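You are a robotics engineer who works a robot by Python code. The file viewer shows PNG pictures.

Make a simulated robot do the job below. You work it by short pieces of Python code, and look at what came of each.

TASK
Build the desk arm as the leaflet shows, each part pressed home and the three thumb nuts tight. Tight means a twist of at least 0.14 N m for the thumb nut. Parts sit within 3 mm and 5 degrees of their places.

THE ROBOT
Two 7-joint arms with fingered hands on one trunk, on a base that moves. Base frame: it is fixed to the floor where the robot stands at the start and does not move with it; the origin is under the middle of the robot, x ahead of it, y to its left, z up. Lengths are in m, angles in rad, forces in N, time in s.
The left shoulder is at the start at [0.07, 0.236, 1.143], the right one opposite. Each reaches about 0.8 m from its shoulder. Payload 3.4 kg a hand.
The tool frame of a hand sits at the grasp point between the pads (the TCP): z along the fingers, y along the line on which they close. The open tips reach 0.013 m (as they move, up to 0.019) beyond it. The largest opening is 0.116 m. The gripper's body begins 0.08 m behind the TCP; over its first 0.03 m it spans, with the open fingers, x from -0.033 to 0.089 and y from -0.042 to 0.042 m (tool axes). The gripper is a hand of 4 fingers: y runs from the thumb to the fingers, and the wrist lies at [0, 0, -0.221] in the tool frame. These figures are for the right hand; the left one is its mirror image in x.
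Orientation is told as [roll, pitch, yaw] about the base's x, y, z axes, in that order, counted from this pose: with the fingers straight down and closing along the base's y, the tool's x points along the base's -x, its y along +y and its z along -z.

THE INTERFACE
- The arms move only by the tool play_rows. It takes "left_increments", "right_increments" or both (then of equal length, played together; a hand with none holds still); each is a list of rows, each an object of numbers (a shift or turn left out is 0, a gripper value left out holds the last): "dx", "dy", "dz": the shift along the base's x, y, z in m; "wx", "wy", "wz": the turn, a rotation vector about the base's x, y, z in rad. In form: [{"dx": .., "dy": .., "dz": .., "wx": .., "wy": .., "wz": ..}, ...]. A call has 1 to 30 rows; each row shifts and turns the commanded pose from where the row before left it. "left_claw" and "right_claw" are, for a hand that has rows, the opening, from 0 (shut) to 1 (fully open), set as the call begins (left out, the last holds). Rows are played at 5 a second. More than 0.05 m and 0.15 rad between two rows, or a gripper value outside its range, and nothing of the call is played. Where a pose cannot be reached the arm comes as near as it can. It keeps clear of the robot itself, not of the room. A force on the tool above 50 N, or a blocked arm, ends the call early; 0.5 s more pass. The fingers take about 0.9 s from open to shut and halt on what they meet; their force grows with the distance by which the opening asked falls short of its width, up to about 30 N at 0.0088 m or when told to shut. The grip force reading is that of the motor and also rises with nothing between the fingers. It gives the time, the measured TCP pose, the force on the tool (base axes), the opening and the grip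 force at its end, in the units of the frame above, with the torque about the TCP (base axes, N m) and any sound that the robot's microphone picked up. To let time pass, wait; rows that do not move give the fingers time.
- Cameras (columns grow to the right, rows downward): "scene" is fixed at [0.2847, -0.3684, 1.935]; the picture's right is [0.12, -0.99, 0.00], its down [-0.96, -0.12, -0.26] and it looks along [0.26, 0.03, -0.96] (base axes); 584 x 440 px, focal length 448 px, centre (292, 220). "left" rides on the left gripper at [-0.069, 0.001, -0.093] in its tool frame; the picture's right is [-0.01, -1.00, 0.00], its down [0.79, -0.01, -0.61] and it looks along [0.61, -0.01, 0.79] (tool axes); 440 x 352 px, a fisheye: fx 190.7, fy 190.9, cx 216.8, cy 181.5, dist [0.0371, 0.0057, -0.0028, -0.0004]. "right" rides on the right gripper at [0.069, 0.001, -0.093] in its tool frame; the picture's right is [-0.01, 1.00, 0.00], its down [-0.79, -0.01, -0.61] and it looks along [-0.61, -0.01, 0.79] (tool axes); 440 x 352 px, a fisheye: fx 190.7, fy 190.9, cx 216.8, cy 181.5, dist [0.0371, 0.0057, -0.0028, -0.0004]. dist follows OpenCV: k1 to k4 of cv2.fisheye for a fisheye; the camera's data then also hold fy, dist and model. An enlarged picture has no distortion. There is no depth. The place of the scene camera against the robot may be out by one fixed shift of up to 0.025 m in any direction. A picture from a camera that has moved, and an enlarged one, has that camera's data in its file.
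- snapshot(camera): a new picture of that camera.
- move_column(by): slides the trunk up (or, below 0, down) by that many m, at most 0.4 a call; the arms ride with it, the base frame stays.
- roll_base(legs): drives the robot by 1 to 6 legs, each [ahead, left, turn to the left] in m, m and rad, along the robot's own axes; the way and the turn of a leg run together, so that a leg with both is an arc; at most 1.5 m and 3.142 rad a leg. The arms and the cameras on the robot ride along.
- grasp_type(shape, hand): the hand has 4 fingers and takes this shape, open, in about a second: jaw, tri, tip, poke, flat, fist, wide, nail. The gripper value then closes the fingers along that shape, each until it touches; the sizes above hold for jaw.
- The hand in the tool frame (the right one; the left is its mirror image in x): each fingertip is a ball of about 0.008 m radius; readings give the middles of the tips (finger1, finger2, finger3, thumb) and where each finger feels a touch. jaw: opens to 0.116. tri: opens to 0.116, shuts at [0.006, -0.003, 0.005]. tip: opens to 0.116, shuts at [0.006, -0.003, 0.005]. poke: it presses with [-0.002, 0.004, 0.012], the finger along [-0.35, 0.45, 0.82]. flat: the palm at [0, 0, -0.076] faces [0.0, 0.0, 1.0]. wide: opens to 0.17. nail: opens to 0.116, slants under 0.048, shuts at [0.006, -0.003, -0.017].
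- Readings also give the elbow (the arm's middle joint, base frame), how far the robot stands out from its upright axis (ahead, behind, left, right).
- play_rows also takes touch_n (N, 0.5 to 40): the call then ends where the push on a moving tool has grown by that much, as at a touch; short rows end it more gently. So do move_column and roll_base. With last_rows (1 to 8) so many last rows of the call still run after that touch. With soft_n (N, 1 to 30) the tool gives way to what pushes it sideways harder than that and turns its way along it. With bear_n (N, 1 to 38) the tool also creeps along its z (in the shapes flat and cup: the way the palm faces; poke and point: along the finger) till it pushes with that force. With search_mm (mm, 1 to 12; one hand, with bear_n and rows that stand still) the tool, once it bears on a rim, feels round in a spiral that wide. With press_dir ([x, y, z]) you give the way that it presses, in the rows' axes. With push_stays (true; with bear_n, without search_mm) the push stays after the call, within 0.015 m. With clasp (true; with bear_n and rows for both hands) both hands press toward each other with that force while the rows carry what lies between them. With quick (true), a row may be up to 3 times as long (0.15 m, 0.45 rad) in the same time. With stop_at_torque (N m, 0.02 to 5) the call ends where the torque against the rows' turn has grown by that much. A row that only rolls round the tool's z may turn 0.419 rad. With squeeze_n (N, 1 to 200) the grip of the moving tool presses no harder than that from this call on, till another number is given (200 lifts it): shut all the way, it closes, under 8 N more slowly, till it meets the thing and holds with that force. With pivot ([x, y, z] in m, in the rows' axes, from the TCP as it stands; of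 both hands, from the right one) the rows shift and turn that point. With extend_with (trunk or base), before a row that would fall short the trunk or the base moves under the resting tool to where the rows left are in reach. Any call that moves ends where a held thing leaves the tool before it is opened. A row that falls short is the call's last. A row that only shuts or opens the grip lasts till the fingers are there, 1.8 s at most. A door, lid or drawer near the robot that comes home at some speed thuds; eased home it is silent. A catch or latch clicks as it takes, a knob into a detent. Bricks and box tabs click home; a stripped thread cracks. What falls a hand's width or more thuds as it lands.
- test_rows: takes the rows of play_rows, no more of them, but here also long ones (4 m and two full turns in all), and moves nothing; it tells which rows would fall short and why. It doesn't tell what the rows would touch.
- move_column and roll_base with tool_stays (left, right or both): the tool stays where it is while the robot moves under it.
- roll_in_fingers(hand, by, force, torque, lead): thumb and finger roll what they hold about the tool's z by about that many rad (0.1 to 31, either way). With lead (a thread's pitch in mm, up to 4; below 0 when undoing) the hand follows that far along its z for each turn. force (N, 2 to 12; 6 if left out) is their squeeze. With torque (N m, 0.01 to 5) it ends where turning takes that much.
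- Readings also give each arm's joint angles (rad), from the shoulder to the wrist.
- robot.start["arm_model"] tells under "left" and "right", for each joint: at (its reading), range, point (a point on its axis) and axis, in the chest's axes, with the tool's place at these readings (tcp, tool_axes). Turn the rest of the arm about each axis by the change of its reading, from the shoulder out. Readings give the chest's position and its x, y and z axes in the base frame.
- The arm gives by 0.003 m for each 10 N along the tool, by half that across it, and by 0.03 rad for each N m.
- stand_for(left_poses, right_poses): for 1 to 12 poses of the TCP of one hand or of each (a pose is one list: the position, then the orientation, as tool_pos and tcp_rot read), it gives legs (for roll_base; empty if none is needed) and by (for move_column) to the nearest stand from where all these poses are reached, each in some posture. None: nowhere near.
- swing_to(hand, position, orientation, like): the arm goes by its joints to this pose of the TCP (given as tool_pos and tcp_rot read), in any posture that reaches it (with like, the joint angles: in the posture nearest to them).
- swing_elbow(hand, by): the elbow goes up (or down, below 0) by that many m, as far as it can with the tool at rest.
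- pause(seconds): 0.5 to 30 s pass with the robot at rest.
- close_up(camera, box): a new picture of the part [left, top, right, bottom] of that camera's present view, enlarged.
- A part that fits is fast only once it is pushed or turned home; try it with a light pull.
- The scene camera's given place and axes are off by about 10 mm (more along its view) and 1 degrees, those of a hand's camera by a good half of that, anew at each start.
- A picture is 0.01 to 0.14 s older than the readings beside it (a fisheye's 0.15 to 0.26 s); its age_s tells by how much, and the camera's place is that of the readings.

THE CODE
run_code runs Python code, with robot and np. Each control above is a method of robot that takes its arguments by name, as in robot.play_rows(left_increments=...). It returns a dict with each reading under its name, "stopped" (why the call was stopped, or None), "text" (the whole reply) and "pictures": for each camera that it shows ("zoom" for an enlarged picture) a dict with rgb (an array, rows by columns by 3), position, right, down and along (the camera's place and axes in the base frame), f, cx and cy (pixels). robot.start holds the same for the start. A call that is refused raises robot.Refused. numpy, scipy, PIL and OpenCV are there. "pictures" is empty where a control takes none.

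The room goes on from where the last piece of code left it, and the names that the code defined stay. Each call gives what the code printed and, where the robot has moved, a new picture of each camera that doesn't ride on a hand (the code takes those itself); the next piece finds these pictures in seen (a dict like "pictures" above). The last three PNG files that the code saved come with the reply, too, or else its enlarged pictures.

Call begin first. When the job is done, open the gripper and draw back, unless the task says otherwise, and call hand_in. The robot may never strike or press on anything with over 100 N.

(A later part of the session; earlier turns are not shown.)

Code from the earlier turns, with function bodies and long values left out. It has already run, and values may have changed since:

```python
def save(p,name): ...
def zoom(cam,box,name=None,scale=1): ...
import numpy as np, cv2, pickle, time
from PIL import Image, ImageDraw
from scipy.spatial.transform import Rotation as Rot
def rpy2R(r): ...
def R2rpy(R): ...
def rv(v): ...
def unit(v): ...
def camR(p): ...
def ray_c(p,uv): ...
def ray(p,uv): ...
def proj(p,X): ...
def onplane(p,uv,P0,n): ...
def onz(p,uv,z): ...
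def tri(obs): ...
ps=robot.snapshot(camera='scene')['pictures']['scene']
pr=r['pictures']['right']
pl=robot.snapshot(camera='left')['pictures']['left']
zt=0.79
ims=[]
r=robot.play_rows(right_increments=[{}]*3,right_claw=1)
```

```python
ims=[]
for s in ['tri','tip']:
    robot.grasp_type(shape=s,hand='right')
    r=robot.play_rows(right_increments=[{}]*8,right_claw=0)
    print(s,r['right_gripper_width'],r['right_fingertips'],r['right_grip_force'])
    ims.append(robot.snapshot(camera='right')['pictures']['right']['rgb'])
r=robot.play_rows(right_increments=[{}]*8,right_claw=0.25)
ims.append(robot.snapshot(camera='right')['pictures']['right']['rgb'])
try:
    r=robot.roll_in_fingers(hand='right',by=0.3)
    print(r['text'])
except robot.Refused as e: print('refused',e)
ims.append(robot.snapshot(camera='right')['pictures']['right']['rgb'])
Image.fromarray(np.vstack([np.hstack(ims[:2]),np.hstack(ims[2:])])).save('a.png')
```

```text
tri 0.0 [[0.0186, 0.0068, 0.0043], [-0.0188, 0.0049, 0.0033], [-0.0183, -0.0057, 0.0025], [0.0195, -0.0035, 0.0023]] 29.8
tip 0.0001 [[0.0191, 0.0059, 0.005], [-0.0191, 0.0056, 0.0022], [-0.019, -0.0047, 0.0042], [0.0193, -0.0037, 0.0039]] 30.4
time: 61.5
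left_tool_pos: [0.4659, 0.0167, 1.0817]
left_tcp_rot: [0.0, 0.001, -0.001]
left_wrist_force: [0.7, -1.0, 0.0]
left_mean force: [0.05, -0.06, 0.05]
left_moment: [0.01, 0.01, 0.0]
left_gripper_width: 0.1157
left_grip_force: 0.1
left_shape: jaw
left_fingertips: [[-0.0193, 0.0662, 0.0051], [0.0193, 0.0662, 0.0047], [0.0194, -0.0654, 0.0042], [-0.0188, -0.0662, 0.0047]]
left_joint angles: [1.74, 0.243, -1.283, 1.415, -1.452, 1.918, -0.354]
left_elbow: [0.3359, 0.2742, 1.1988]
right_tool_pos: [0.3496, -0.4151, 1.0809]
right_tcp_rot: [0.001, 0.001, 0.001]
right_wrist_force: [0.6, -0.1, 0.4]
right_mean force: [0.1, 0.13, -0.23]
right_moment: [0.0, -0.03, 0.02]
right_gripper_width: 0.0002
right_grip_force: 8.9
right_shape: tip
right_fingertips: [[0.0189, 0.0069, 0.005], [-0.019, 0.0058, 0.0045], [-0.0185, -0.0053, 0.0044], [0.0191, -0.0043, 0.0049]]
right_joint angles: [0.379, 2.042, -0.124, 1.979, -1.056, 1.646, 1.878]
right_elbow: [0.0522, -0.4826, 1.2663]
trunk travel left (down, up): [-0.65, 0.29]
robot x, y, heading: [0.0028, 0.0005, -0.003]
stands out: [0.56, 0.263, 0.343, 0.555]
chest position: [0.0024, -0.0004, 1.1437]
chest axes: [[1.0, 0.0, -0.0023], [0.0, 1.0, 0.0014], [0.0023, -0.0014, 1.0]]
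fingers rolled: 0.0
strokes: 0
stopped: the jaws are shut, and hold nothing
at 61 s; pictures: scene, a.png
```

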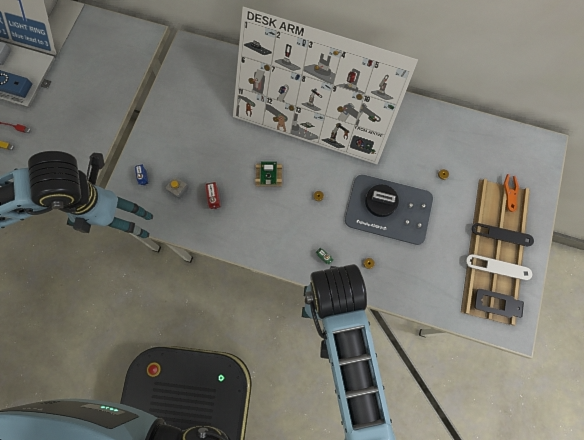

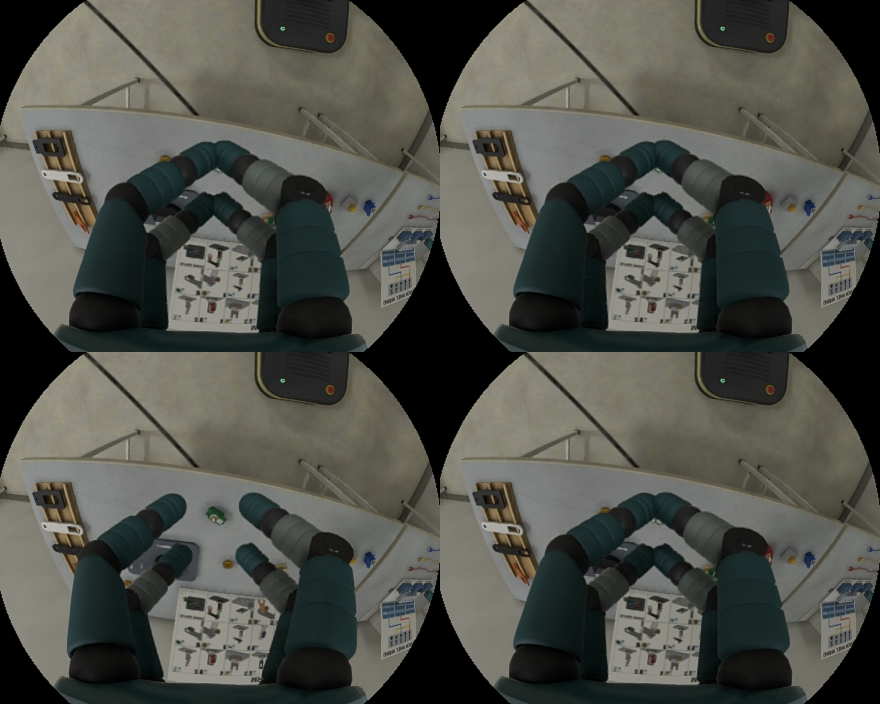

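```python
src=r'''
S=dict(robot.start) if 'S' not in globals() else S
LOG=[] if 'LOG' not in globals() else LOG
def upd(r):
    for k,v in r.items():
        if k not in('pictures',): S[k]=v
    return r
def call(name,**kw):
    r=getattr(robot,name)(**kw)
    if 'time' in r:
        for k in list(S):
            if 'mean force' in k or 'sound' in k or 'touch' in k: S.pop(k)
        upd(r)
    LOG.append((name,{k:v for k,v in kw.items() if 'increments' not in k},r.get('text')))
    return r
def pose(h): return np.array(S[h+'_tool_pos'],float), rpy2R(S[h+'_tcp_rot'])
KNOWN=('time','tool_pos','tcp_rot','wrist_force','moment','gripper_width','grip_force','shape','fingertips','joint angles','elbow','trunk travel','robot x','stands out','chest','mean force')
def extra(r):
    return [l for l in r['text'].split('\n') if not any(k in l.split(':')[0] for k in KNOWN)]
def show(h,r=None,tips=False):
    s=f"{h} p={S[h+'_tool_pos']} rpy={S[h+'_tcp_rot']} F={S.get(h+'_mean force',S[h+'_wrist_force'])} M={S[h+'_moment']} w={S[h+'_gripper_width']} g={S[h+'_grip_force']}"
    if tips: s+=f"\n   tips={S[h+'_fingertips']}"
    if r is not None and extra(r): s+='\n   '+' | '.join(extra(r))
    print(s)
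def mkrows(dp,w,step=0.03,ang=0.1,n=None):
    dp=np.array(dp,float); w=np.array(w,float)
    if n is None: n=max(1,int(np.ceil(max(np.linalg.norm(dp)/step,np.linalg.norm(w)/ang)-1e-9)))
    d=dp/n; q=w/n
    return [dict(dx=float(d[0]),dy=float(d[1]),dz=float(d[2]),wx=float(q[0]),wy=float(q[1]),wz=float(q[2])) for i in range(n)]
def delta(h,p,R):
    p0,Rc=pose(h)
    dp=np.zeros(3) if p is None else np.array(p)-p0
    w=np.zeros(3) if R is None else Rot.from_matrix(R@Rc.T).as_rotvec()
    return dp,w
def play(h,rows,claw=None,**kw):
    r=None
    for i in range(0,len(rows),30):
        a={h+'_increments':rows[i:i+30]}
        if claw is not None and i==0: a[h+'_claw']=float(claw)
        r=call('play_rows',**a,**kw)
        if r['stopped']: break
    return r
def test(h,p,R,step=0.05,ang=0.15):
    dp,w=delta(h,p,R); rows=mkrows(dp,w,step,ang)
    if len(rows)>30: rows=mkrows(dp,w,n=30)
    return robot.test_rows(**{h+'_increments':rows})
def go(h,p=None,R=None,step=0.03,ang=0.1,claw=None,hold=1,quiet=False,**kw):
    dp,w=delta(h,p,R)
    r=play(h,mkrows(dp,w,step,ang)+[{}]*hold,claw,**kw)
    e=delta(h,p,R)
    if not quiet or r['stopped'] or np.linalg.norm(e[0])>0.004 or np.linalg.norm(e[1])>0.03:
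        show(h,r); print('   err',e[0]*1000,np.degrees(e[1]))
    return r
def rel(h,dp=(0,0,0),w=(0,0,0),step=0.02,ang=0.1,claw=None,hold=2,quiet=False,**kw):
    r=play(h,mkrows(dp,w,step,ang)+[{}]*hold,claw,**kw)
    if not quiet or r['stopped']: show(h,r)
    return r
def grip(h,c,n=6,**kw):
    r=play(h,[{}]*n,c,**kw); show(h,r,True); return r
def wait(t=0.6): return call('pause',seconds=t)
def snap(c):
    p=robot.snapshot(camera=c)['pictures'][c]; p['cam']=c
    if c!='scene': p['tp'],p['tR']=pose(c)
    return p
def zm(c,box):
    p=robot.close_up(camera=c,box=[float(b) for b in box])['pictures']['zoom']; p['cam']=c
    if c!='scene': p['tp'],p['tR']=pose(c)
    return p
def sv(p,name,scale=2):
    a=p['rgb'] if isinstance(p,dict) else p
    im=Image.fromarray(np.asarray(a).astype(np.uint8))
    if scale!=1: im=im.resize((int(im.width*scale),int(im.height*scale)),Image.LANCZOS)
    im.save(name)
'''
open('/workdir/tools2.py','w').write(src); exec(src)
call('grasp_type',shape='jaw',hand='right')
grip('right',1,squeeze_n=200)
r=call('roll_base',legs=[[0.06,-0.46,0],[0,0,-0.155]])
print(r['text'])
```

```text
right p=[0.3496, -0.4151, 1.0809] rpy=[0.001, 0.001, 0.001] F=[-0.05, 0.11, -0.19] M=[-0.02, -0.01, 0.0] w=0.1152 g=0.1
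   tips=[[0.0195, 0.0659, 0.0051], [-0.019, 0.0657, 0.0045], [-0.0193, -0.0666, 0.0049], [0.0195, -0.066, 0.0045]]
   right joints allow a turn about the tool's z of: [1.396, -4.887]
time: 67.8
left_tool_pos: [0.517, -0.5204, 1.0818]
left_tcp_rot: [0.003, 0.001, -0.163]
left_wrist_force: [-0.6, 0.1, -0.2]
left_moment: [0.03, -0.01, 0.03]
left_gripper_width: 0.1157
left_grip_force: 0.0
left_shape: jaw
left_fingertips: [[-0.0193, 0.0662, 0.0051], [0.0193, 0.0662, 0.0047], [0.0194, -0.0654, 0.0042], [-0.0188, -0.0662, 0.0047]]
left_joint angles: [1.74, 0.243, -1.283, 1.415, -1.452, 1.918, -0.354]
left_elbow: [0.4342, -0.2445, 1.1973]
right_tool_pos: [0.335, -0.9273, 1.0792]
right_tcp_rot: [0.002, 0.003, -0.163]
right_wrist_force: [-0.1, 0.9, -0.9]
right_moment: [-0.02, -0.04, 0.02]
right_gripper_width: 0.1152
right_grip_force: 0.0
right_shape: jaw
right_fingertips: [[0.0195, 0.0659, 0.0051], [-0.019, 0.0657, 0.0045], [-0.0193, -0.0666, 0.0049], [0.0195, -0.066, 0.0045]]
right_joint angles: [0.38, 2.04, -0.126, 1.979, -1.056, 1.646, 1.878]
right_elbow: [0.0316, -0.9421, 1.2661]
trunk travel left (down, up): [-0.65, 0.29]
robot x, y, heading: [0.0559, -0.4614, -0.159]
stands out: [0.56, 0.263, 0.342, 0.556]
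chest position: [0.0597, -0.4632, 1.1433]
chest axes: [[0.9865, -0.1639, -0.0021], [0.1639, 0.9865, 0.002], [0.0018, -0.0024, 1.0]]
at 68 s; pictures: scene
```

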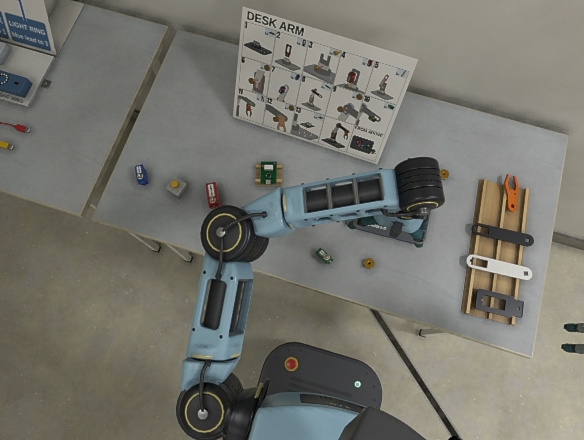

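```python
for c in ('left','right'):
    p=snap(c)
    print(c,p['tR'].T@(p['position']-p['tp']),'\n',p['tR'].T@camR(p))
    sv(p,c+'.png')
yaw0=-0.157
F=np.array([np.cos(yaw0),np.sin(yaw0),0]); L=np.array([-np.sin(yaw0),np.cos(yaw0),0]); U=np.array([0,0,1.])
def frameR(z,x):
    z=unit(z); x=np.array(x,float); x=unit(x-z*np.dot(x,z)); return np.array([x,np.cross(z,x),z]).T
slot=np.array([0.685,-0.56,0.84])
for h,sg in (('right',1),('left',-1)):
  for hz in (0.85,0.92,1.03):
    P=slot-0.04*F; P[2]=hz
    R=frameR(F,sg*U)
    r=robot.stand_for(**{h+'_poses':[list(P)+list(R2rpy(R))]})
    print(h,hz,R2rpy(R),r['text'])
```

```text
left [-0.0705  0.     -0.0928] 
 [[-0.0066  0.7956  0.6058]
 [-1.     -0.0051 -0.0042]
 [-0.0002 -0.6058  0.7956]]
right [ 0.0691 -0.0007 -0.0936] 
 [[-0.01   -0.794  -0.6078]
 [ 0.9999 -0.0092 -0.0043]
 [-0.0022 -0.6078  0.7941]]
solution.py:74: UserWarning: Gimbal lock detected. Setting third angle to zero since it is not possible to uniquely determine all angles.
right 0.85 [-2.9846  1.5708  0.    ] legs: [[0.0, 0.075, 0.0]]
by: 0.0
right 0.92 [-2.9846  1.5708  0.    ] legs: [[0.0, 0.075, 0.0]]
by: 0.0
right 1.03 [-2.9846  1.5708  0.    ] legs: [[0.0, 0.075, 0.0]]
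by: 0.0
left 0.85 [-0.157  -1.5708  0.    ] legs: []
by: -0.1
left 0.92 [-0.157  -1.5708  0.    ] legs: []
by: 0.0
left 1.03 [-0.157  -1.5708  0.    ] legs: []
by: 0.0
at 68 s; pictures: scene, left.png, right.png
```

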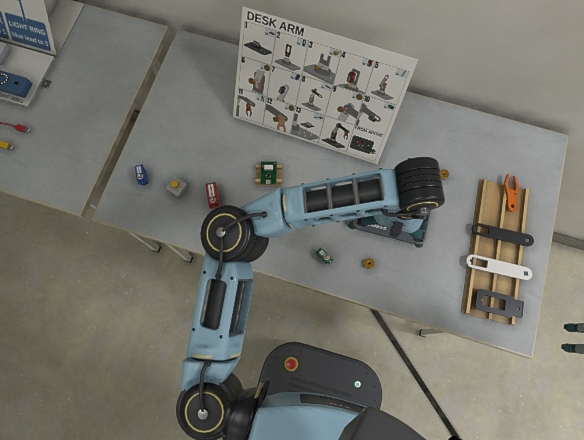

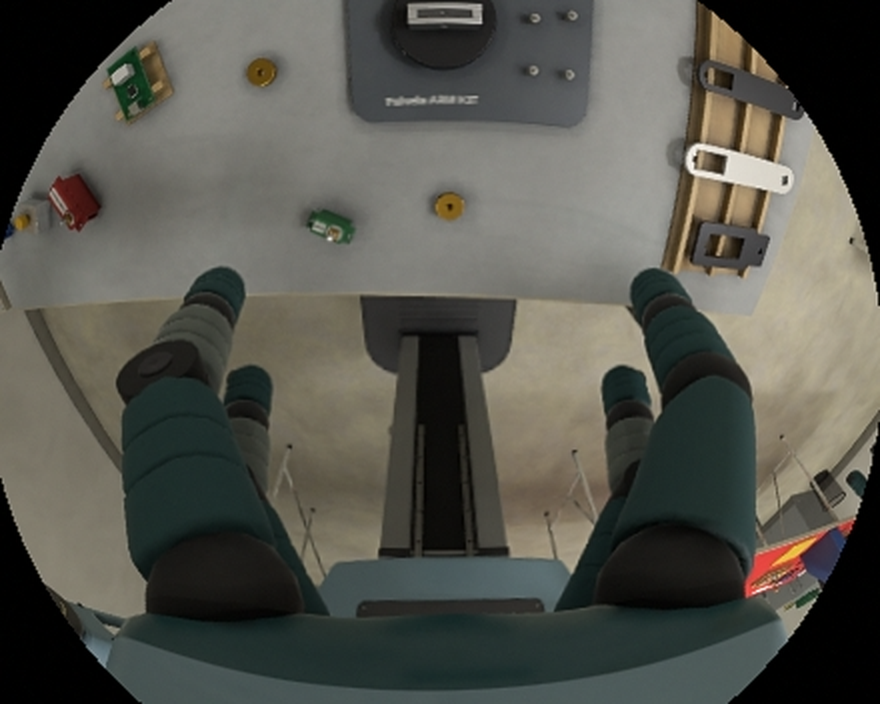

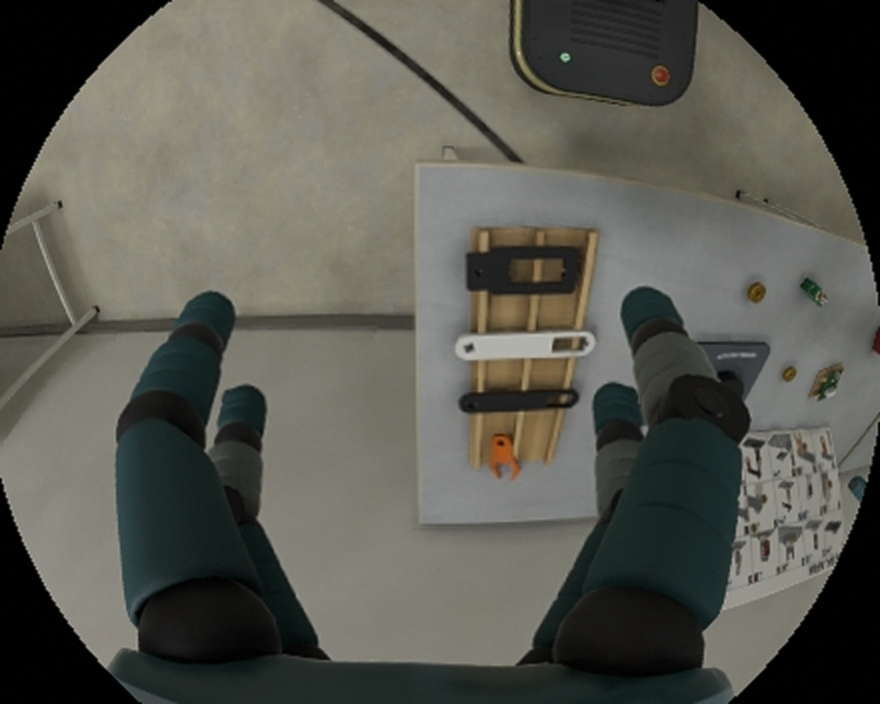

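```python
src=r'''
import warnings; warnings.filterwarnings('ignore')
AM=robot.start['arm_model']
def chest(): return np.array(S['chest position']), np.array(S['chest axes']).T
def fk_c(h,q):
    m=AM[h]; R=np.eye(3); t=np.zeros(3); pts=[]; axs=[]
    for i in range(7):
        a=unit(m['axis'][i]); p=np.array(m['point'][i])
        pts.append(R@p+t); axs.append(R@a)
        Ri=rv(a*(q[i]-m['at'][i])); t=R@(p-Ri@p)+t; R=R@Ri
    return R@np.array(m['tcp'])+t, R@np.array(m['tool_axes']).T, np.array(pts), np.array(axs)
def fk(h,q,ch=None):
    c,C=chest() if ch is None else ch
    p,R,pts,axs=fk_c(h,q); return C@p+c,C@R,pts@C.T+c,axs@C.T
def ik(h,P,R,q0,ch=None,marg=0.08,it=60):
    q=np.array(q0,float); rg=np.array(AM[h]['range']); lo=rg[:,0]+marg; hi=rg[:,1]-marg
    for k in range(it):
        p,Rc,pts,axs=fk(h,q,ch)
        e=np.r_[P-p,0.3*Rot.from_matrix(R@Rc.T).as_rotvec()]
        J=np.vstack([np.cross(axs,p-pts).T,0.3*axs.T])
        free=np.ones(7)
        for _ in range(3):
            Jf=J*free; dq=Jf.T@np.linalg.solve(Jf@Jf.T+1e-4*np.eye(6),e)
            bad=((q+dq>hi)&(q>=hi-1e-6))|((q+dq<lo)&(q<=lo+1e-6))
            if not (bad&(free>0)).any(): break
            free[bad]=0
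        n=np.abs(dq).max()
        if n>0.3: dq*=0.3/n
        q=np.clip(q+dq,lo,hi)
        if np.linalg.norm(e)<1e-4: break
    return q,np.linalg.norm(e)
def iks(h,P,R,ch=None,n=25,seed=0):
    rg=np.array(AM[h]['range']); rs=np.random.RandomState(seed); out=[]
    for i in range(n):
        q,e=ik(h,P,R,rg[:,0]+(rg[:,1]-rg[:,0])*rs.uniform(.15,.85,7),ch)
        if e<1e-3: out.append((min((q-rg[:,0]).min(),(rg[:,1]-q).min()),q,fk(h,q,ch)[2][3]))
    out.sort(key=lambda a:-a[0]); return out
def RB(a,b,z):
    c=np.array(S['chest position']); return np.array([c[0],c[1],0])+a*F+b*L+z*U
def frameR(z,x):
    z=unit(z); x=np.array(x,float); x=unit(x-z*np.dot(x,z)); return np.array([x,np.cross(z,x),z]).T
'''
open('/workdir/tools3.py','w').write(src); exec(src)
for h in('left','right'):
    p,R,pts,_=fk(h,S[h+'_joint angles']); print(p-pose(h)[0],Rot.from_matrix(R@pose(h)[1].T).as_rotvec(),pts[3],S[h+'_elbow'])
print(test('left',RB(0.38,0.33,1.08),None)['text'])
go('left',RB(0.38,0.33,1.08))
print(S['left_joint angles'],S['left_elbow'])
```

```text
[-0.0006  0.0018  0.0005] [-0.0024 -0.0013 -0.0014] [ 0.4348 -0.245   1.1975] [0.4342, -0.2445, 1.1973]
[-0.0034  0.0009  0.002 ] [-0.001  -0.0032 -0.0012] [ 0.0294 -0.9449  1.2656] [0.0316, -0.9421, 1.2661]
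every row is in reach
left fingertips at the last pose, as now bent (base frame): [[0.517, -0.133, 1.075], [0.479, -0.127, 1.075], [0.458, -0.257, 1.075], [0.495, -0.263, 1.075]]
left p=[0.4885, -0.1959, 1.0779] rpy=[0.002, 0.001, -0.163] F=[-0.1, -0.1, -0.9] M=[0.01, -0.02, 0.01] w=0.1157 g=0.0
   left joints allow a turn about the tool's z of: [2.094, -3.84]
   err [-1.8763 -0.7739  2.1   ] [0. 0. 0.]
[1.885, 1.339, -1.405, 2.0, -1.295, 1.963, -0.848] [0.2903, 0.0033, 1.1741]
at 71 s; pictures: scene
```

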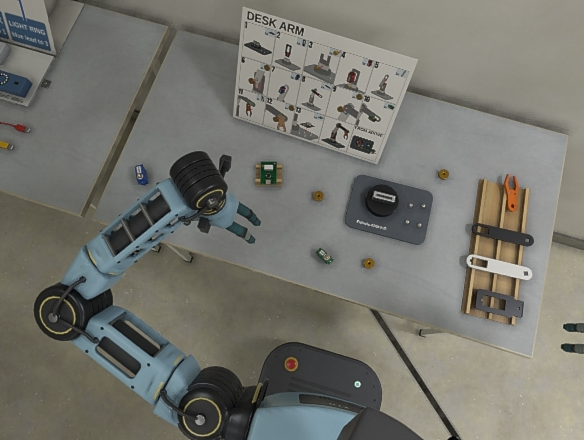

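```python
REF={}
for n,(u,v) in dict(base=(388,208),frame=(499,303),white=(499,267),black=(503,235),orange=(511,193),green=(345,259),board=(290,181),pin=(176,186),nut3=(443,174)).items():
    REF[n]=zm('scene',[u-48.5,v-36.5,u+48.5,v+36.5])
for i in range(3):
    wait(0.5); show('left'); p=snap('left'); print('   ',p['tR'].T@(p['position']-p['tp']))
for i in range(6):
    rel('left',[0,0,0.01*(-1)**i],hold=3,quiet=True); wait(0.5); p=snap('left'); print(S['left_tool_pos'],S['left_tcp_rot'],p['position'],p['tR'].T@(p['position']-p['tp']),fk('left',S['left_joint angles'])[0])
sv(REF['frame'],'a.png'); sv(REF['white'],'b.png'); sv(REF['orange'],'c.png')
```

```text
left p=[0.4886, -0.1937, 1.0774] rpy=[0.002, 0.001, -0.163] F=[0.08, -0.28, 0.51] M=[0.02, 0.02, 0.0] w=0.1157 g=0.1
    [-0.0709 -0.0009 -0.0934]
left p=[0.4886, -0.1937, 1.0774] rpy=[0.002, 0.001, -0.163] F=[-0.47, -0.01, 0.05] M=[0.01, 0.02, -0.03] w=0.1157 g=0.1
    [-0.0709 -0.0009 -0.0934]
left p=[0.4886, -0.1937, 1.0774] rpy=[0.002, 0.001, -0.163] F=[-0.02, 0.05, 0.21] M=[0.03, 0.0, 0.02] w=0.1157 g=0.1
    [-0.0709 -0.0009 -0.0934]
[0.4874, -0.1946, 1.0888] [0.002, 0.001, -0.163] [ 0.5568 -0.2066  1.1821] [-0.0703 -0.0004 -0.0934] [ 0.4852 -0.1925  1.088 ]
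[0.4879, -0.1959, 1.079] [0.002, 0.001, -0.163] [ 0.5562 -0.2072  1.1712] [-0.0691  0.0001 -0.0923] [ 0.4852 -0.1936  1.0779]
[0.4874, -0.1955, 1.0896] [0.002, 0.001, -0.163] [ 0.557  -0.2065  1.1827] [-0.0704  0.0006 -0.0932] [ 0.4844 -0.1935  1.088 ]
[0.4876, -0.1949, 1.0791] [0.002, 0.001, -0.163] [ 0.5562 -0.2063  1.1722] [-0.0694  0.0001 -0.0932] [ 0.485  -0.1928  1.0792]
[0.4875, -0.1945, 1.0884] [0.0, 0.001, -0.164] [ 0.5549 -0.206   1.1828] [-0.0683 -0.0003 -0.0945] [ 0.4835 -0.1934  1.0888]
[0.4866, -0.1942, 1.0796] [0.0, 0.001, -0.164] [ 0.5552 -0.2072  1.1728] [-0.0697 -0.0016 -0.0933] [ 0.4836 -0.1926  1.0795]
at 81 s; pictures: scene, a.png, b.png, c.png
```

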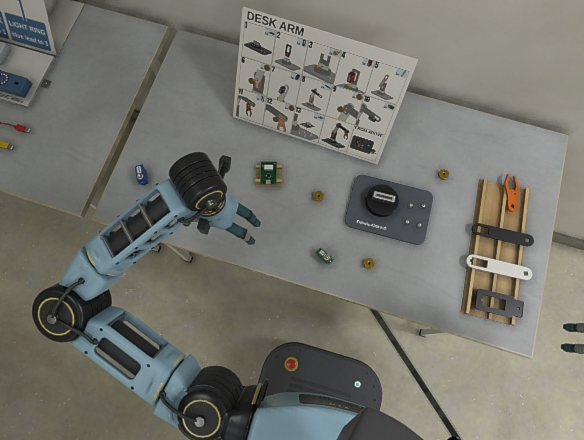

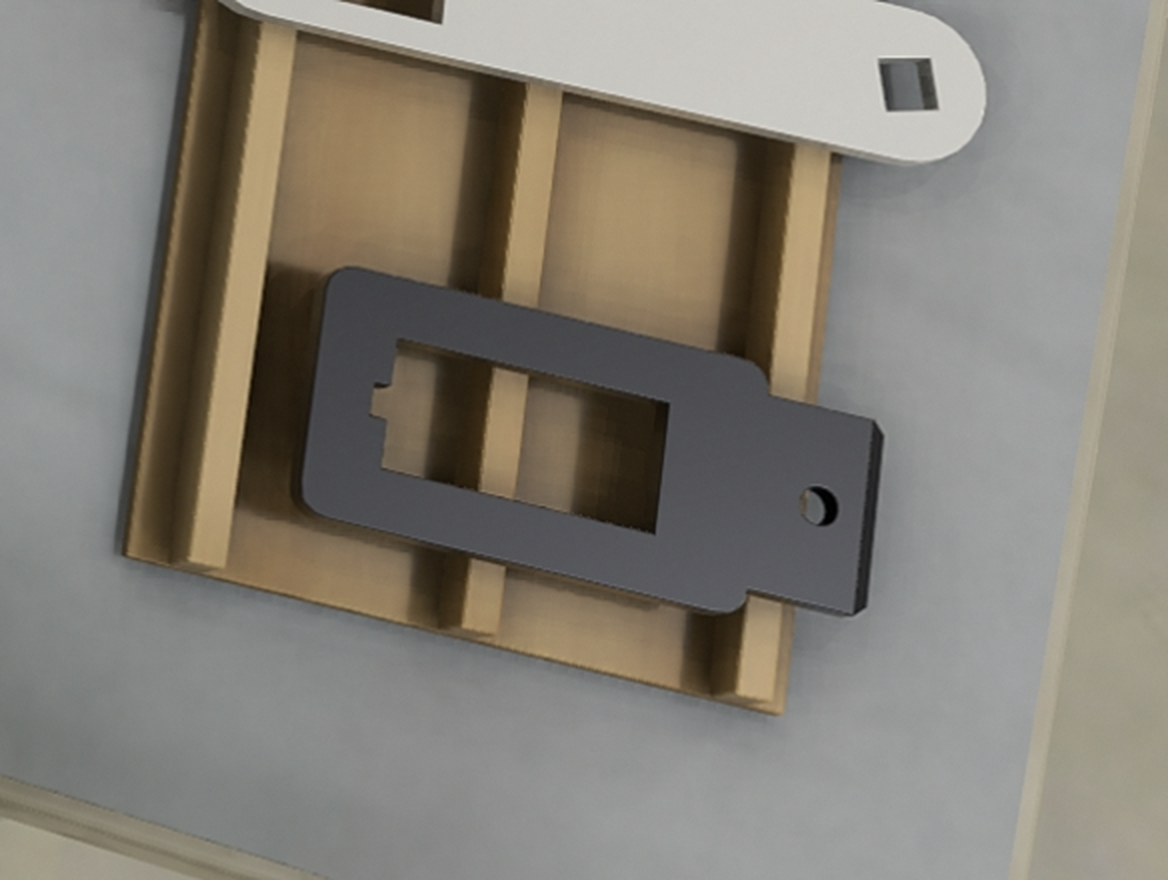

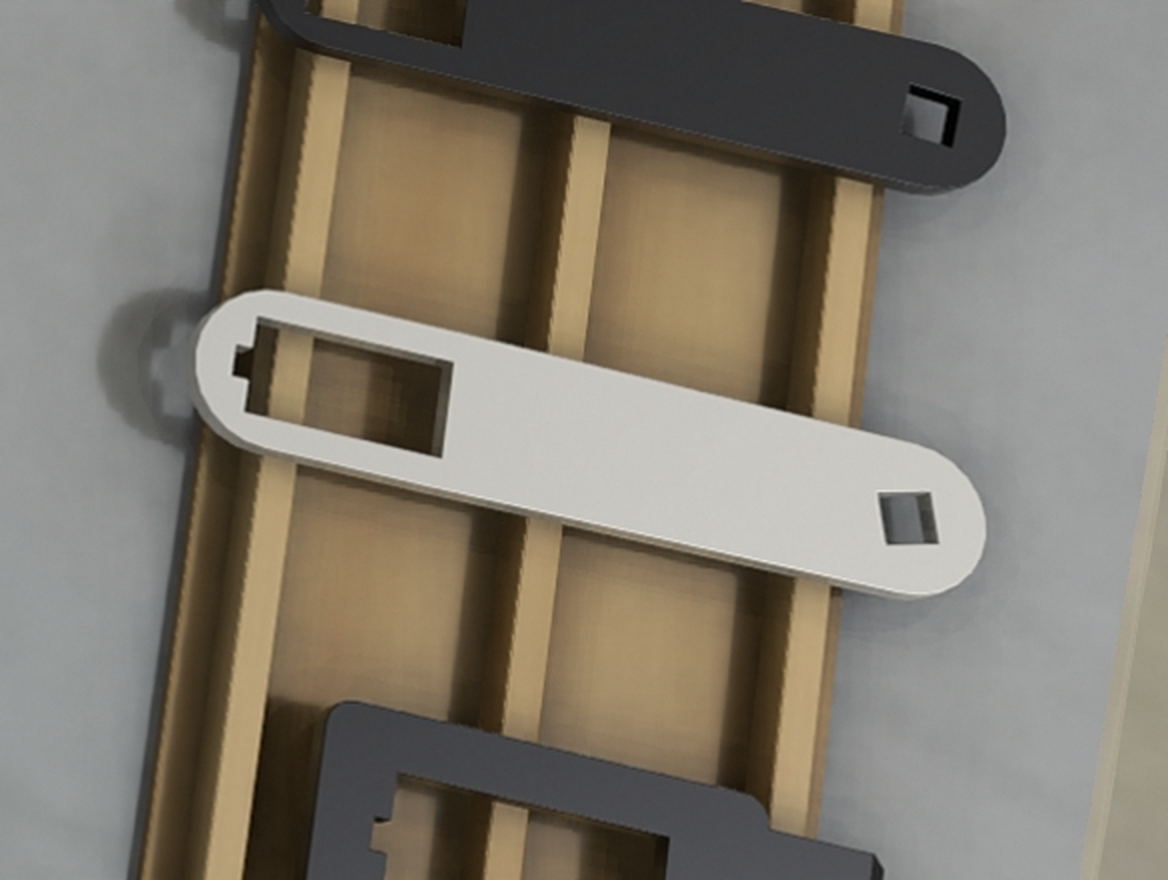

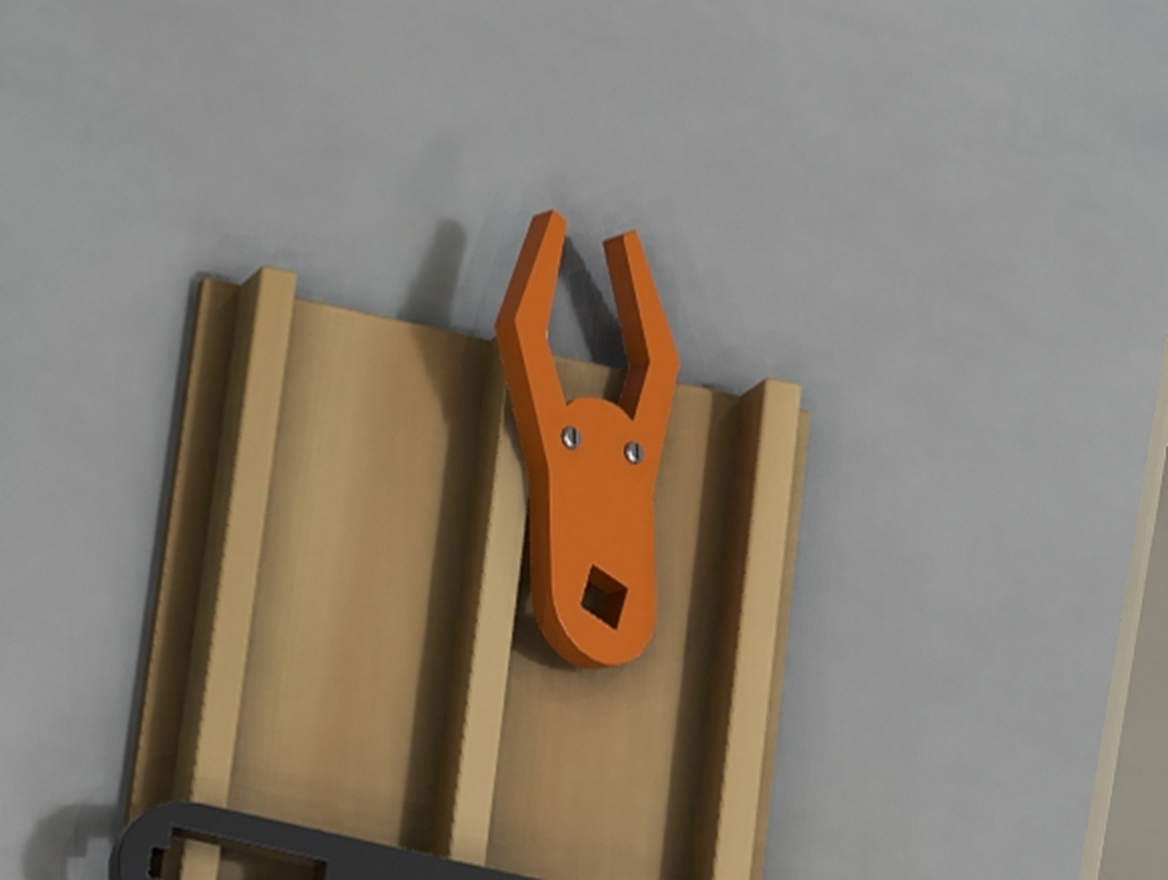

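```python
src=r'''
MNT0={'right':(np.array([0.069,0.001,-0.093]),camR(dict(right=[-0.0100,0.9999,-0.0022],down=[-0.794,-0.0092,-0.6078],along=[-0.6078,-0.0043,0.7941]))),
      'left':(np.array([-0.069,0.001,-0.093]),camR(dict(right=[-0.0066,-1,-0.0002],down=[0.7956,-0.0051,-0.6058],along=[0.6058,-0.0042,0.7956])))}
def zat(c,X,half=44,base=None):
    b=snap(c) if base is None else base
    u,v=proj(b,X); W,H=(584,440) if c=='scene' else (440,352)
    hh=half*H/W
    u=min(max(u,half),W-half); v=min(max(v,hh),H-hh)
    p=zm(c,[u-half,v-hh,u+half,v+hh]); p['base']={k:x for k,x in b.items() if k!='rgb'}
    return p
def lookpos(h,T,R,dist,tilt=0):
    t,Rm=MNT0[h]; d=R@Rm@np.array([0,np.sin(tilt),np.cos(tilt)])
    return np.array(T)-dist*d-R@t
def Rz(a): return rv([0,0,a])
def ok(h,P,R):
    return test(h,P,R)['text'].startswith('every row is in reach')
'''
open('/workdir/tools4.py','w').write(src); exec(src)
TXT=onz(REF['base'],(410/2,622/2),0.796); print(TXT)
PEG=onz(REF['base'],(860/2,515/2),0.805); SLT=onz(REF['base'],(540/2,326/2),0.84); print(PEG,SLT)
CAL={'right':[],'left':[]}
def calview(h):
    wait(0.6); b=snap(h)
    v=dict(b=b,txt=zat(h,TXT,56,b),slot=zat(h,SLT,44,b),peg=zat(h,PEG,44,b),q=S[h+'_joint angles'])
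    CAL[h].append(v); return v
R=frameR(-U,-F); P=lookpos('right',TXT,R,0.26); print(P,test('right',P,R)['text'])
go('right',P+[0,0,0.1],R); go('right',P,R)
v=calview('right'); sv(v['b'],'a.png'); sv(v['txt'],'b.png'); sv(v['slot'],'c.png')
print({k:x for k,x in v['txt'].items() if k not in('rgb','base')})
```

```text
[ 0.6114 -0.5441  0.796 ]
[ 0.6449 -0.6382  0.805 ] [ 0.6673 -0.5599  0.84  ]
[ 0.5235 -0.5301  0.9095] right hand would fall short: row 8, 9, 10 (row 8: joint 1, 2 at its end (1 is at the shoulder); short by 0.024 m and 0.0 rad; another posture of the arm reaches the last pose; with extend_with the robot looks for a place from which the rows are in reach)
right fingertips at the last pose, as now bent (base frame): [[0.515, -0.464, 0.905], [0.553, -0.47, 0.905], [0.532, -0.6, 0.905], [0.495, -0.594, 0.905]]
right p=[0.4804, -0.6273, 1.0278] rpy=[-0.001, 0.0, -0.155] F=[-0.3, -0.1, 0.3] M=[0.01, 0.03, -0.02] w=0.1151 g=0.1
   right hand out of reach, approached as far as the arm can: row 12 (row 12: joint 1, 2 at its end (1 is at the shoulder); short by 0.016 m and 0.0 rad) | right joints allow a turn about the tool's z of: [0.175, -5.585]
   err [ 43.0935  97.2428 -18.3392] [ 0.0566 -0.0089 -0.1146]
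right p=[0.4805, -0.6258, 1.0238] rpy=[0.001, -0.006, -0.156] F=[-0.4, -0.1, 0.1] M=[0.03, -0.01, -0.03] w=0.1151 g=0.0
   right hand out of reach, approached as far as the arm can: row 1 (row 1: joint 1, 2 at its end (1 is at the shoulder); short by 0.023 m and 0.0 rad) | right joints allow a turn about the tool's z of: [0.175, -5.585]
   err [  42.9935   95.7428 -114.3392] [-0.003   0.3485 -0.0575]
{'position': array([ 0.4124, -0.6144,  1.1169]), 'right': array([0.1646, 0.9863, 0.0015]), 'down': array([ 0.7808, -0.1312,  0.6109]), 'along': array([ 0.6027, -0.0993, -0.7918]), 'f': 650.9, 'cx': 16.0, 'cy': 320.9, 'age_s': 0.25, 'cam': 'right', 'tp': array([ 0.4805, -0.6258,  1.0239]), 'tR': array([[-0.9878,  0.1554,  0.0061],
       [ 0.1554,  0.9879,  0.0001],
       [-0.006 ,  0.001 , -1.    ]])}
at 87 s; pictures: scene, a.png, b.png, c.png
```

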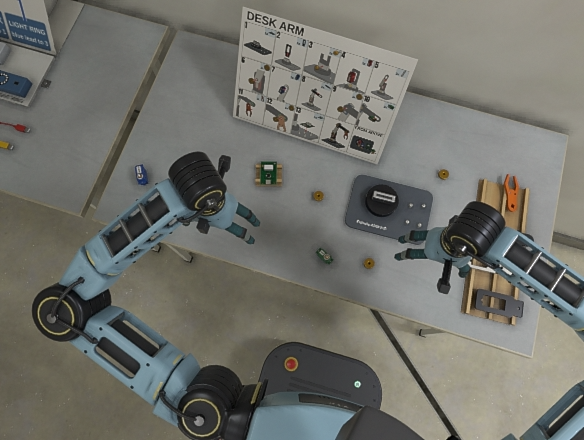

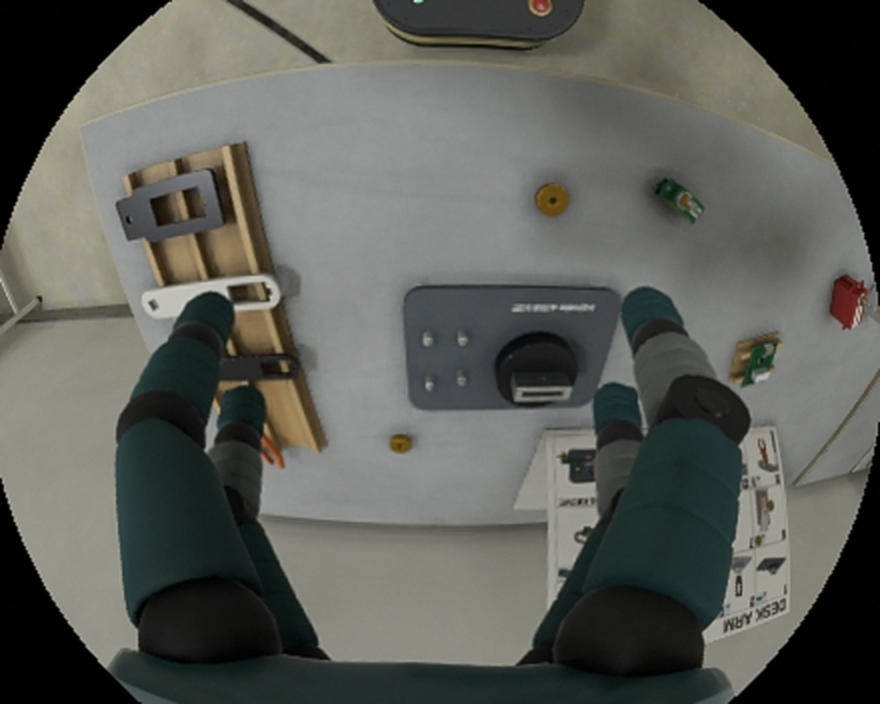

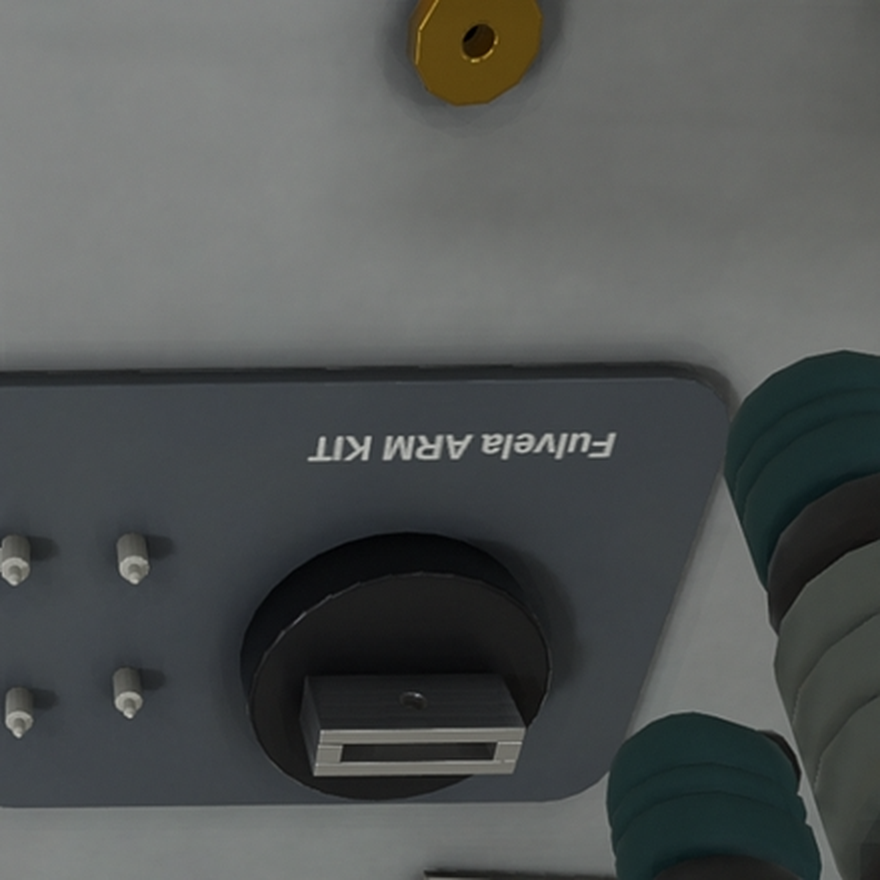

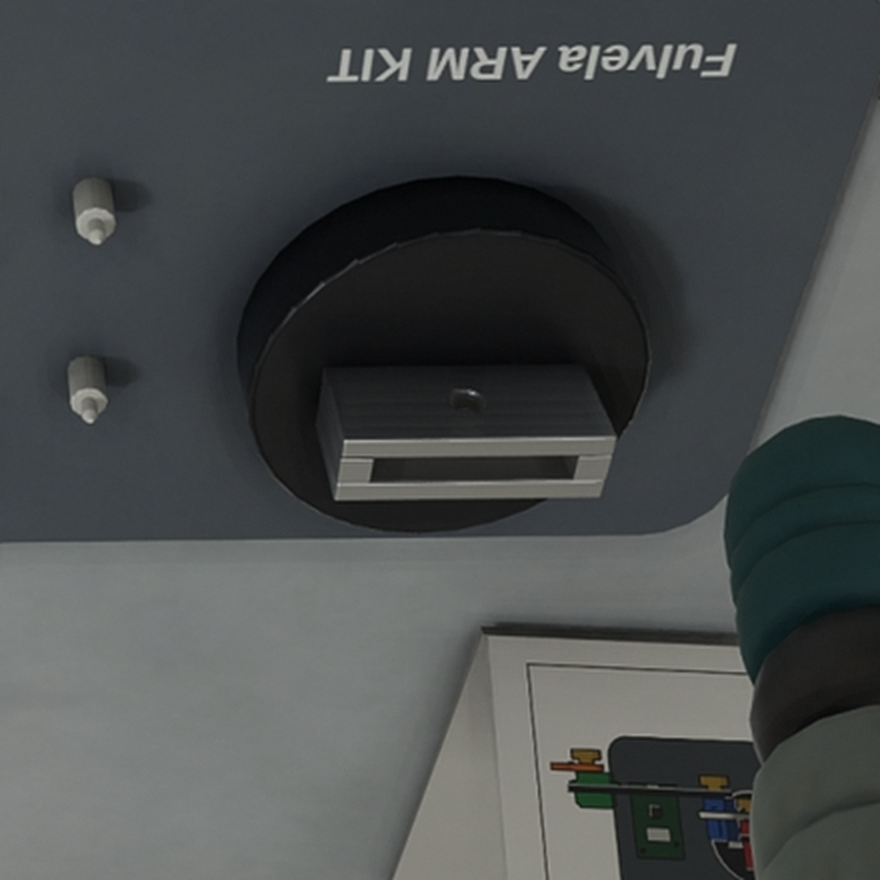

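```python
print(S['right_joint angles'],S['right_elbow'],S['chest position'])
def pr_iks(h,P,R,ch=None,k=4):
    o=iks(h,np.array(P),R,ch,n=40); seen_=[]
    for m,q,e in o:
        key=(q[1]>0,q[5]>0,abs(q[2])>1.57)
        if seen_.count(key)>=1: continue
        seen_.append(key); print('   marg %.2f'%m,np.round(q,2),np.round(e,2))
    if not o: print('   none')
for nm,P,R in [('down x=-F',[0.5235,-0.53,0.91],frameR(-U,-F)),('down x=+F',[0.55,-0.56,0.91],frameR(-U,F)),('pick frame',[0.44,-0.863,0.82],frameR(-U,L)),('pick black',[0.615,-0.873,0.82],frameR(-U,L)),
   ('level up .85',SLT-0.04*F,frameR(F,U)),('level up .92',SLT-0.04*F+0.08*U,frameR(F,U)),('level up 1.0',SLT-0.08*F+0.18*U-0.15*L,frameR(F,U))]:
    print(nm); pr_iks('right',P,R)
```

```text
[-1.147, 2.557, 1.396, 1.778, -1.22, 1.559, 2.724] [0.2893, -0.8662, 1.2418] [0.0603, -0.459, 1.143]
down x=-F
   marg 0.32 [ 2.08  0.04 -2.25  1.46 -0.91  1.07  2.63] [ 0.34 -0.73  1.26]
   marg 0.30 [ 2.09  0.03 -2.27  1.46  2.26 -1.06 -0.52] [ 0.33 -0.73  1.26]
   marg 0.16 [ 2.19 -0.06 -2.4   1.46  2.46 -0.97 -0.62] [ 0.33 -0.7   1.28]
   marg 0.16 [ 1.22  0.17 -1.18  1.46  1.18 -1.84 -0.41] [ 0.34 -0.76  1.06]
   marg 0.09 [ 2.24 -0.12 -2.47  1.46 -0.56  0.93  2.45] [ 0.32 -0.69  1.29]
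down x=+F
   marg 0.62 [ 1.8   0.22 -1.92  1.37 -1.28  1.33 -0.5 ] [ 0.35 -0.78  1.2 ]
   marg 0.37 [ 1.45  0.26 -1.44  1.37 -1.7   1.64 -0.48] [ 0.35 -0.79  1.11]
   marg 0.22 [ 1.28  0.22 -1.21  1.37  1.23 -1.79  2.63] [ 0.34 -0.78  1.08]
   marg 0.09 [ 2.16 -0.04 -2.47  1.37  2.51 -1.    2.39] [ 0.33 -0.71  1.28]
   marg 0.08 [ 2.17 -0.05 -2.49  1.37 -0.61  0.99 -0.76] [ 0.33 -0.71  1.28]
pick frame
   marg 0.57 [ 1.01  1.21 -1.23  1.82  1.34 -1.44  0.59] [ 0.16 -0.96  1.09]
   marg 0.53 [ 1.69  1.19 -2.03  1.82  1.53 -1.22  0.62] [ 0.17 -0.96  1.15]
   marg 0.46 [ 1.21  1.22 -1.46  1.82 -1.75  1.38 -2.54] [ 0.16 -0.96  1.1 ]
pick black
   marg 0.53 [ 1.27  0.49 -1.25  0.68  1.27 -1.48  0.15] [ 0.31 -0.84  1.08]
   marg 0.43 [ 1.58  0.45 -2.14  0.68  2.04 -1.23  0.13] [ 0.33 -0.84  1.13]
   marg 0.33 [ 1.1  -0.07  0.66  0.68 -0.61 -1.65 -0.34] [ 0.34 -0.74  1.04]
   marg 0.26 [ 1.16 -0.13  0.88  0.68  2.31  1.6   2.74] [ 0.35 -0.73  1.05]
   marg 0.21 [ 1.51 -0.19  1.92  0.68  1.32  1.3   2.67] [ 0.36 -0.72  1.12]
level up .85
   marg 0.60 [ 0.52  0.2  -1.26  1.41  2.06  1.12  0.17] [ 0.23 -0.75  0.91]
   marg 0.33 [ 0.12 -0.07 -0.7   1.41  1.56  0.69  0.04] [ 0.15 -0.67  0.88]
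   marg 0.19 [ 1.12  0.15 -2.05  1.41  2.67  1.5   0.57] [ 0.32 -0.76  1.01]
   marg 0.16 [ 0.76  0.23 -1.58  1.41 -0.85 -1.3  -2.84] [ 0.27 -0.77  0.95]
   marg 0.15 [ 0.74  0.23 -1.55  1.41 -0.88 -1.28 -2.85] [ 0.26 -0.77  0.94]
   marg 0.08 [ 1.42 -0.11 -2.49  1.41 -0.02 -1.59 -2.23] [ 0.36 -0.7   1.08]
level up .92
   marg 0.65 [ 0.55  0.25 -1.18  1.66  2.21  1.16 -0.09] [ 0.23 -0.77  0.92]
   marg 0.32 [ 0.12 -0.09 -0.68  1.66  1.86  0.71 -0.37] [ 0.15 -0.67  0.88]
   marg 0.12 [ 1.08  0.3  -1.76  1.66 -0.54 -1.47 -2.88] [ 0.31 -0.79  1.01]
   marg 0.10 [ 0.31  0.11 -0.91  1.66 -1.11 -0.95  2.9 ] [ 0.19 -0.72  0.89]
   marg 0.09 [-0.04 -0.32 -0.49  1.66 -1.46 -0.47  2.69] [ 0.12 -0.61  0.89]
   marg 0.08 [ 1.28  0.24 -1.98  1.66  2.78  1.56  0.43] [ 0.34 -0.78  1.06]
   marg 0.08 [ 1.72 -0.11 -2.49  1.66  0.18 -1.61 -2.2 ] [ 0.36 -0.7   1.16]
level up 1.0
   marg 0.21 [ 0.    0.32 -0.44  2.3  -0.61 -0.83  2.33] [ 0.1  -0.78  0.88]
   marg 0.21 [ 0.04  0.38 -0.48  2.3   2.53  0.87 -0.74] [ 0.11 -0.8   0.89]
   marg 0.19 [-0.14 -0.05 -0.29  2.3   2.68  0.64 -1.27] [ 0.08 -0.68  0.87]
   marg 0.18 [-0.18 -0.22 -0.23  2.3  -0.34 -0.58  1.6 ] [ 0.08 -0.63  0.88]
   marg 0.11 [ 1.98  0.65 -2.45  2.3  -0.19 -1.56 -2.47] [ 0.28 -0.89  1.21]
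at 87 s; pictures: none, as the robot has not moved
```

```python
src=r'''
def swing(h,P,R,like=None):
    kw={}
    if like is not None:
        q,e=ik(h,np.array(P),R,like); kw['like']=[float(a) for a in q]
    r=call('swing_to',hand=h,position=[float(a) for a in P],orientation=[float(a) for a in R2rpy(R)],**kw)
    show(h,r); print('   q',S[h+'_joint angles'],'elbow',S[h+'_elbow']); return r
def mv(h,P,R=None,**kw):
    t=test(h,P,R)['text']
    if not t.startswith('every row is in reach'):
        raise RuntimeError('not in reach: '+t)
    return go(h,P,R,**kw)
'''
open('/workdir/tools5.py','w').write(src); exec(src)
mv('right',[0.42,-0.80,1.06])
swing('right',[0.42,-0.80,1.03],frameR(-U,L),like=[1.4,0.8,-1.3,1.8,1.3,-1.7,0.5])
```

```text
right p=[0.4192, -0.8004, 1.0587] rpy=[0.003, -0.006, -0.156] F=[-0.2, 0.2, 0.0] M=[-0.01, 0.01, 0.03] w=0.1151 g=0.1
   right joints allow a turn about the tool's z of: [0.698, -5.411]
   err [0.8 0.4 1.3] [0. 0. 0.]
right p=[0.4195, -0.8005, 1.0307] rpy=[0.002, 0.003, -1.727] F=[-0.2, 0.5, 0.6] M=[-0.04, -0.01, 0.03] w=0.1151 g=0.0
   q [1.511, 1.161, -1.159, 2.009, 1.705, -1.899, 0.859] elbow [0.1789, -0.9646, 1.1514]
at 94 s; pictures: scene
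```

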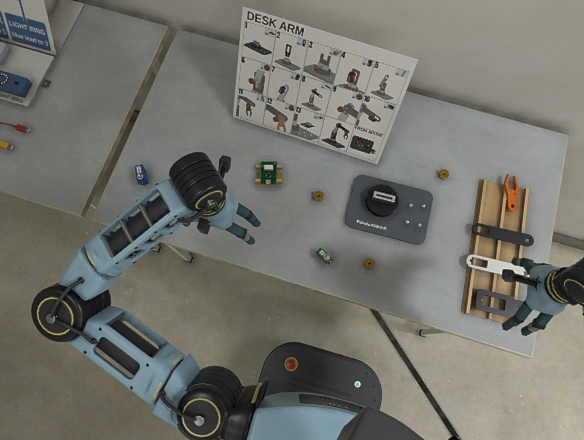

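```python
def tour(h,views,zmin=0.90):
    for (z,x,dist,tl) in views:
        R=frameR(z,x); P=lookpos(h,TXT,R,dist,tl)
        while P[2]<zmin:
            dist+=0.01; P=lookpos(h,TXT,R,dist,tl)
        t=test(h,P,R)['text']
        if not t.startswith('every row'):
            print('skip',P,t[:140]); continue
        go(h,P,R,quiet=True); calview(h); print('ok',P,round(dist,2),S[h+'_joint angles'])
def dirv(a): return Rz(np.radians(a))@F
views=[(-U,dirv(90),0.26,-0.3),(-U,dirv(135),0.24,0.0),(-U,dirv(180),0.24,-0.1),(-U,dirv(180),0.30,-0.4),(-U,dirv(215),0.24,0.1),(-U,dirv(135),0.2,-0.4),(-U,dirv(90),0.2,0.1),(-U,dirv(45),0.2,-0.4),(-U,dirv(0),0.2,-0.5),(-U,dirv(-35),0.2,-0.45),(-U,dirv(0),0.28,-0.6)]
tour('right',views)
print(len(CAL['right']))
```

```text
ok [ 0.6141 -0.5233  0.9469] 0.26 [1.538, -0.096, -1.403, 0.77, 1.426, -1.667, 0.848]
ok [ 0.5627 -0.4769  0.9015] 0.25 [1.478, -0.035, -1.489, 1.101, 1.443, -1.602, 0.339]
ok [ 0.555  -0.5354  0.9072] 0.24 [1.485, 0.178, -1.489, 1.307, 1.471, -1.604, -0.454]
ok [ 0.6052 -0.544   0.9934] 0.3 [1.634, 0.0, -1.403, 0.894, 1.513, -1.744, -0.684]
ok [ 0.5011 -0.5974  0.9072] 0.28 [1.433, 0.49, -1.466, 1.71, 1.454, -1.623, -0.983]
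ok [ 0.6203 -0.5579  0.9063] 0.21 [1.466, 0.009, -1.415, 0.846, 1.389, -1.613, 0.035]
skip [ 0.631  -0.4231  0.9072] right hand would fall short: row 4, 5, 6 (row 4: joint 2 at its end (1 is at the shoulder); short by 0.015 m and 0.087 rad; no clear posture
ok [ 0.5976 -0.553   0.9063] 0.21 [1.424, 0.082, -1.375, 1.038, 1.347, -1.655, 1.714]
ok [ 0.5736 -0.537   0.9007] 0.2 [1.374, 0.112, -1.344, 1.189, 1.307, -1.684, 2.606]
ok [ 0.593  -0.5249  0.9087] 0.21 [1.175, -0.103, -0.901, 1.009, 0.824, -1.876, 3.019]
ok [ 0.5582 -0.5342  0.9826] 0.28 [1.304, 0.031, -0.972, 1.262, 1.089, -2.012, 2.599]
11
at 124 s; pictures: scene, 191_zoom.png, 192_zoom.png, 193_zoom.png
```

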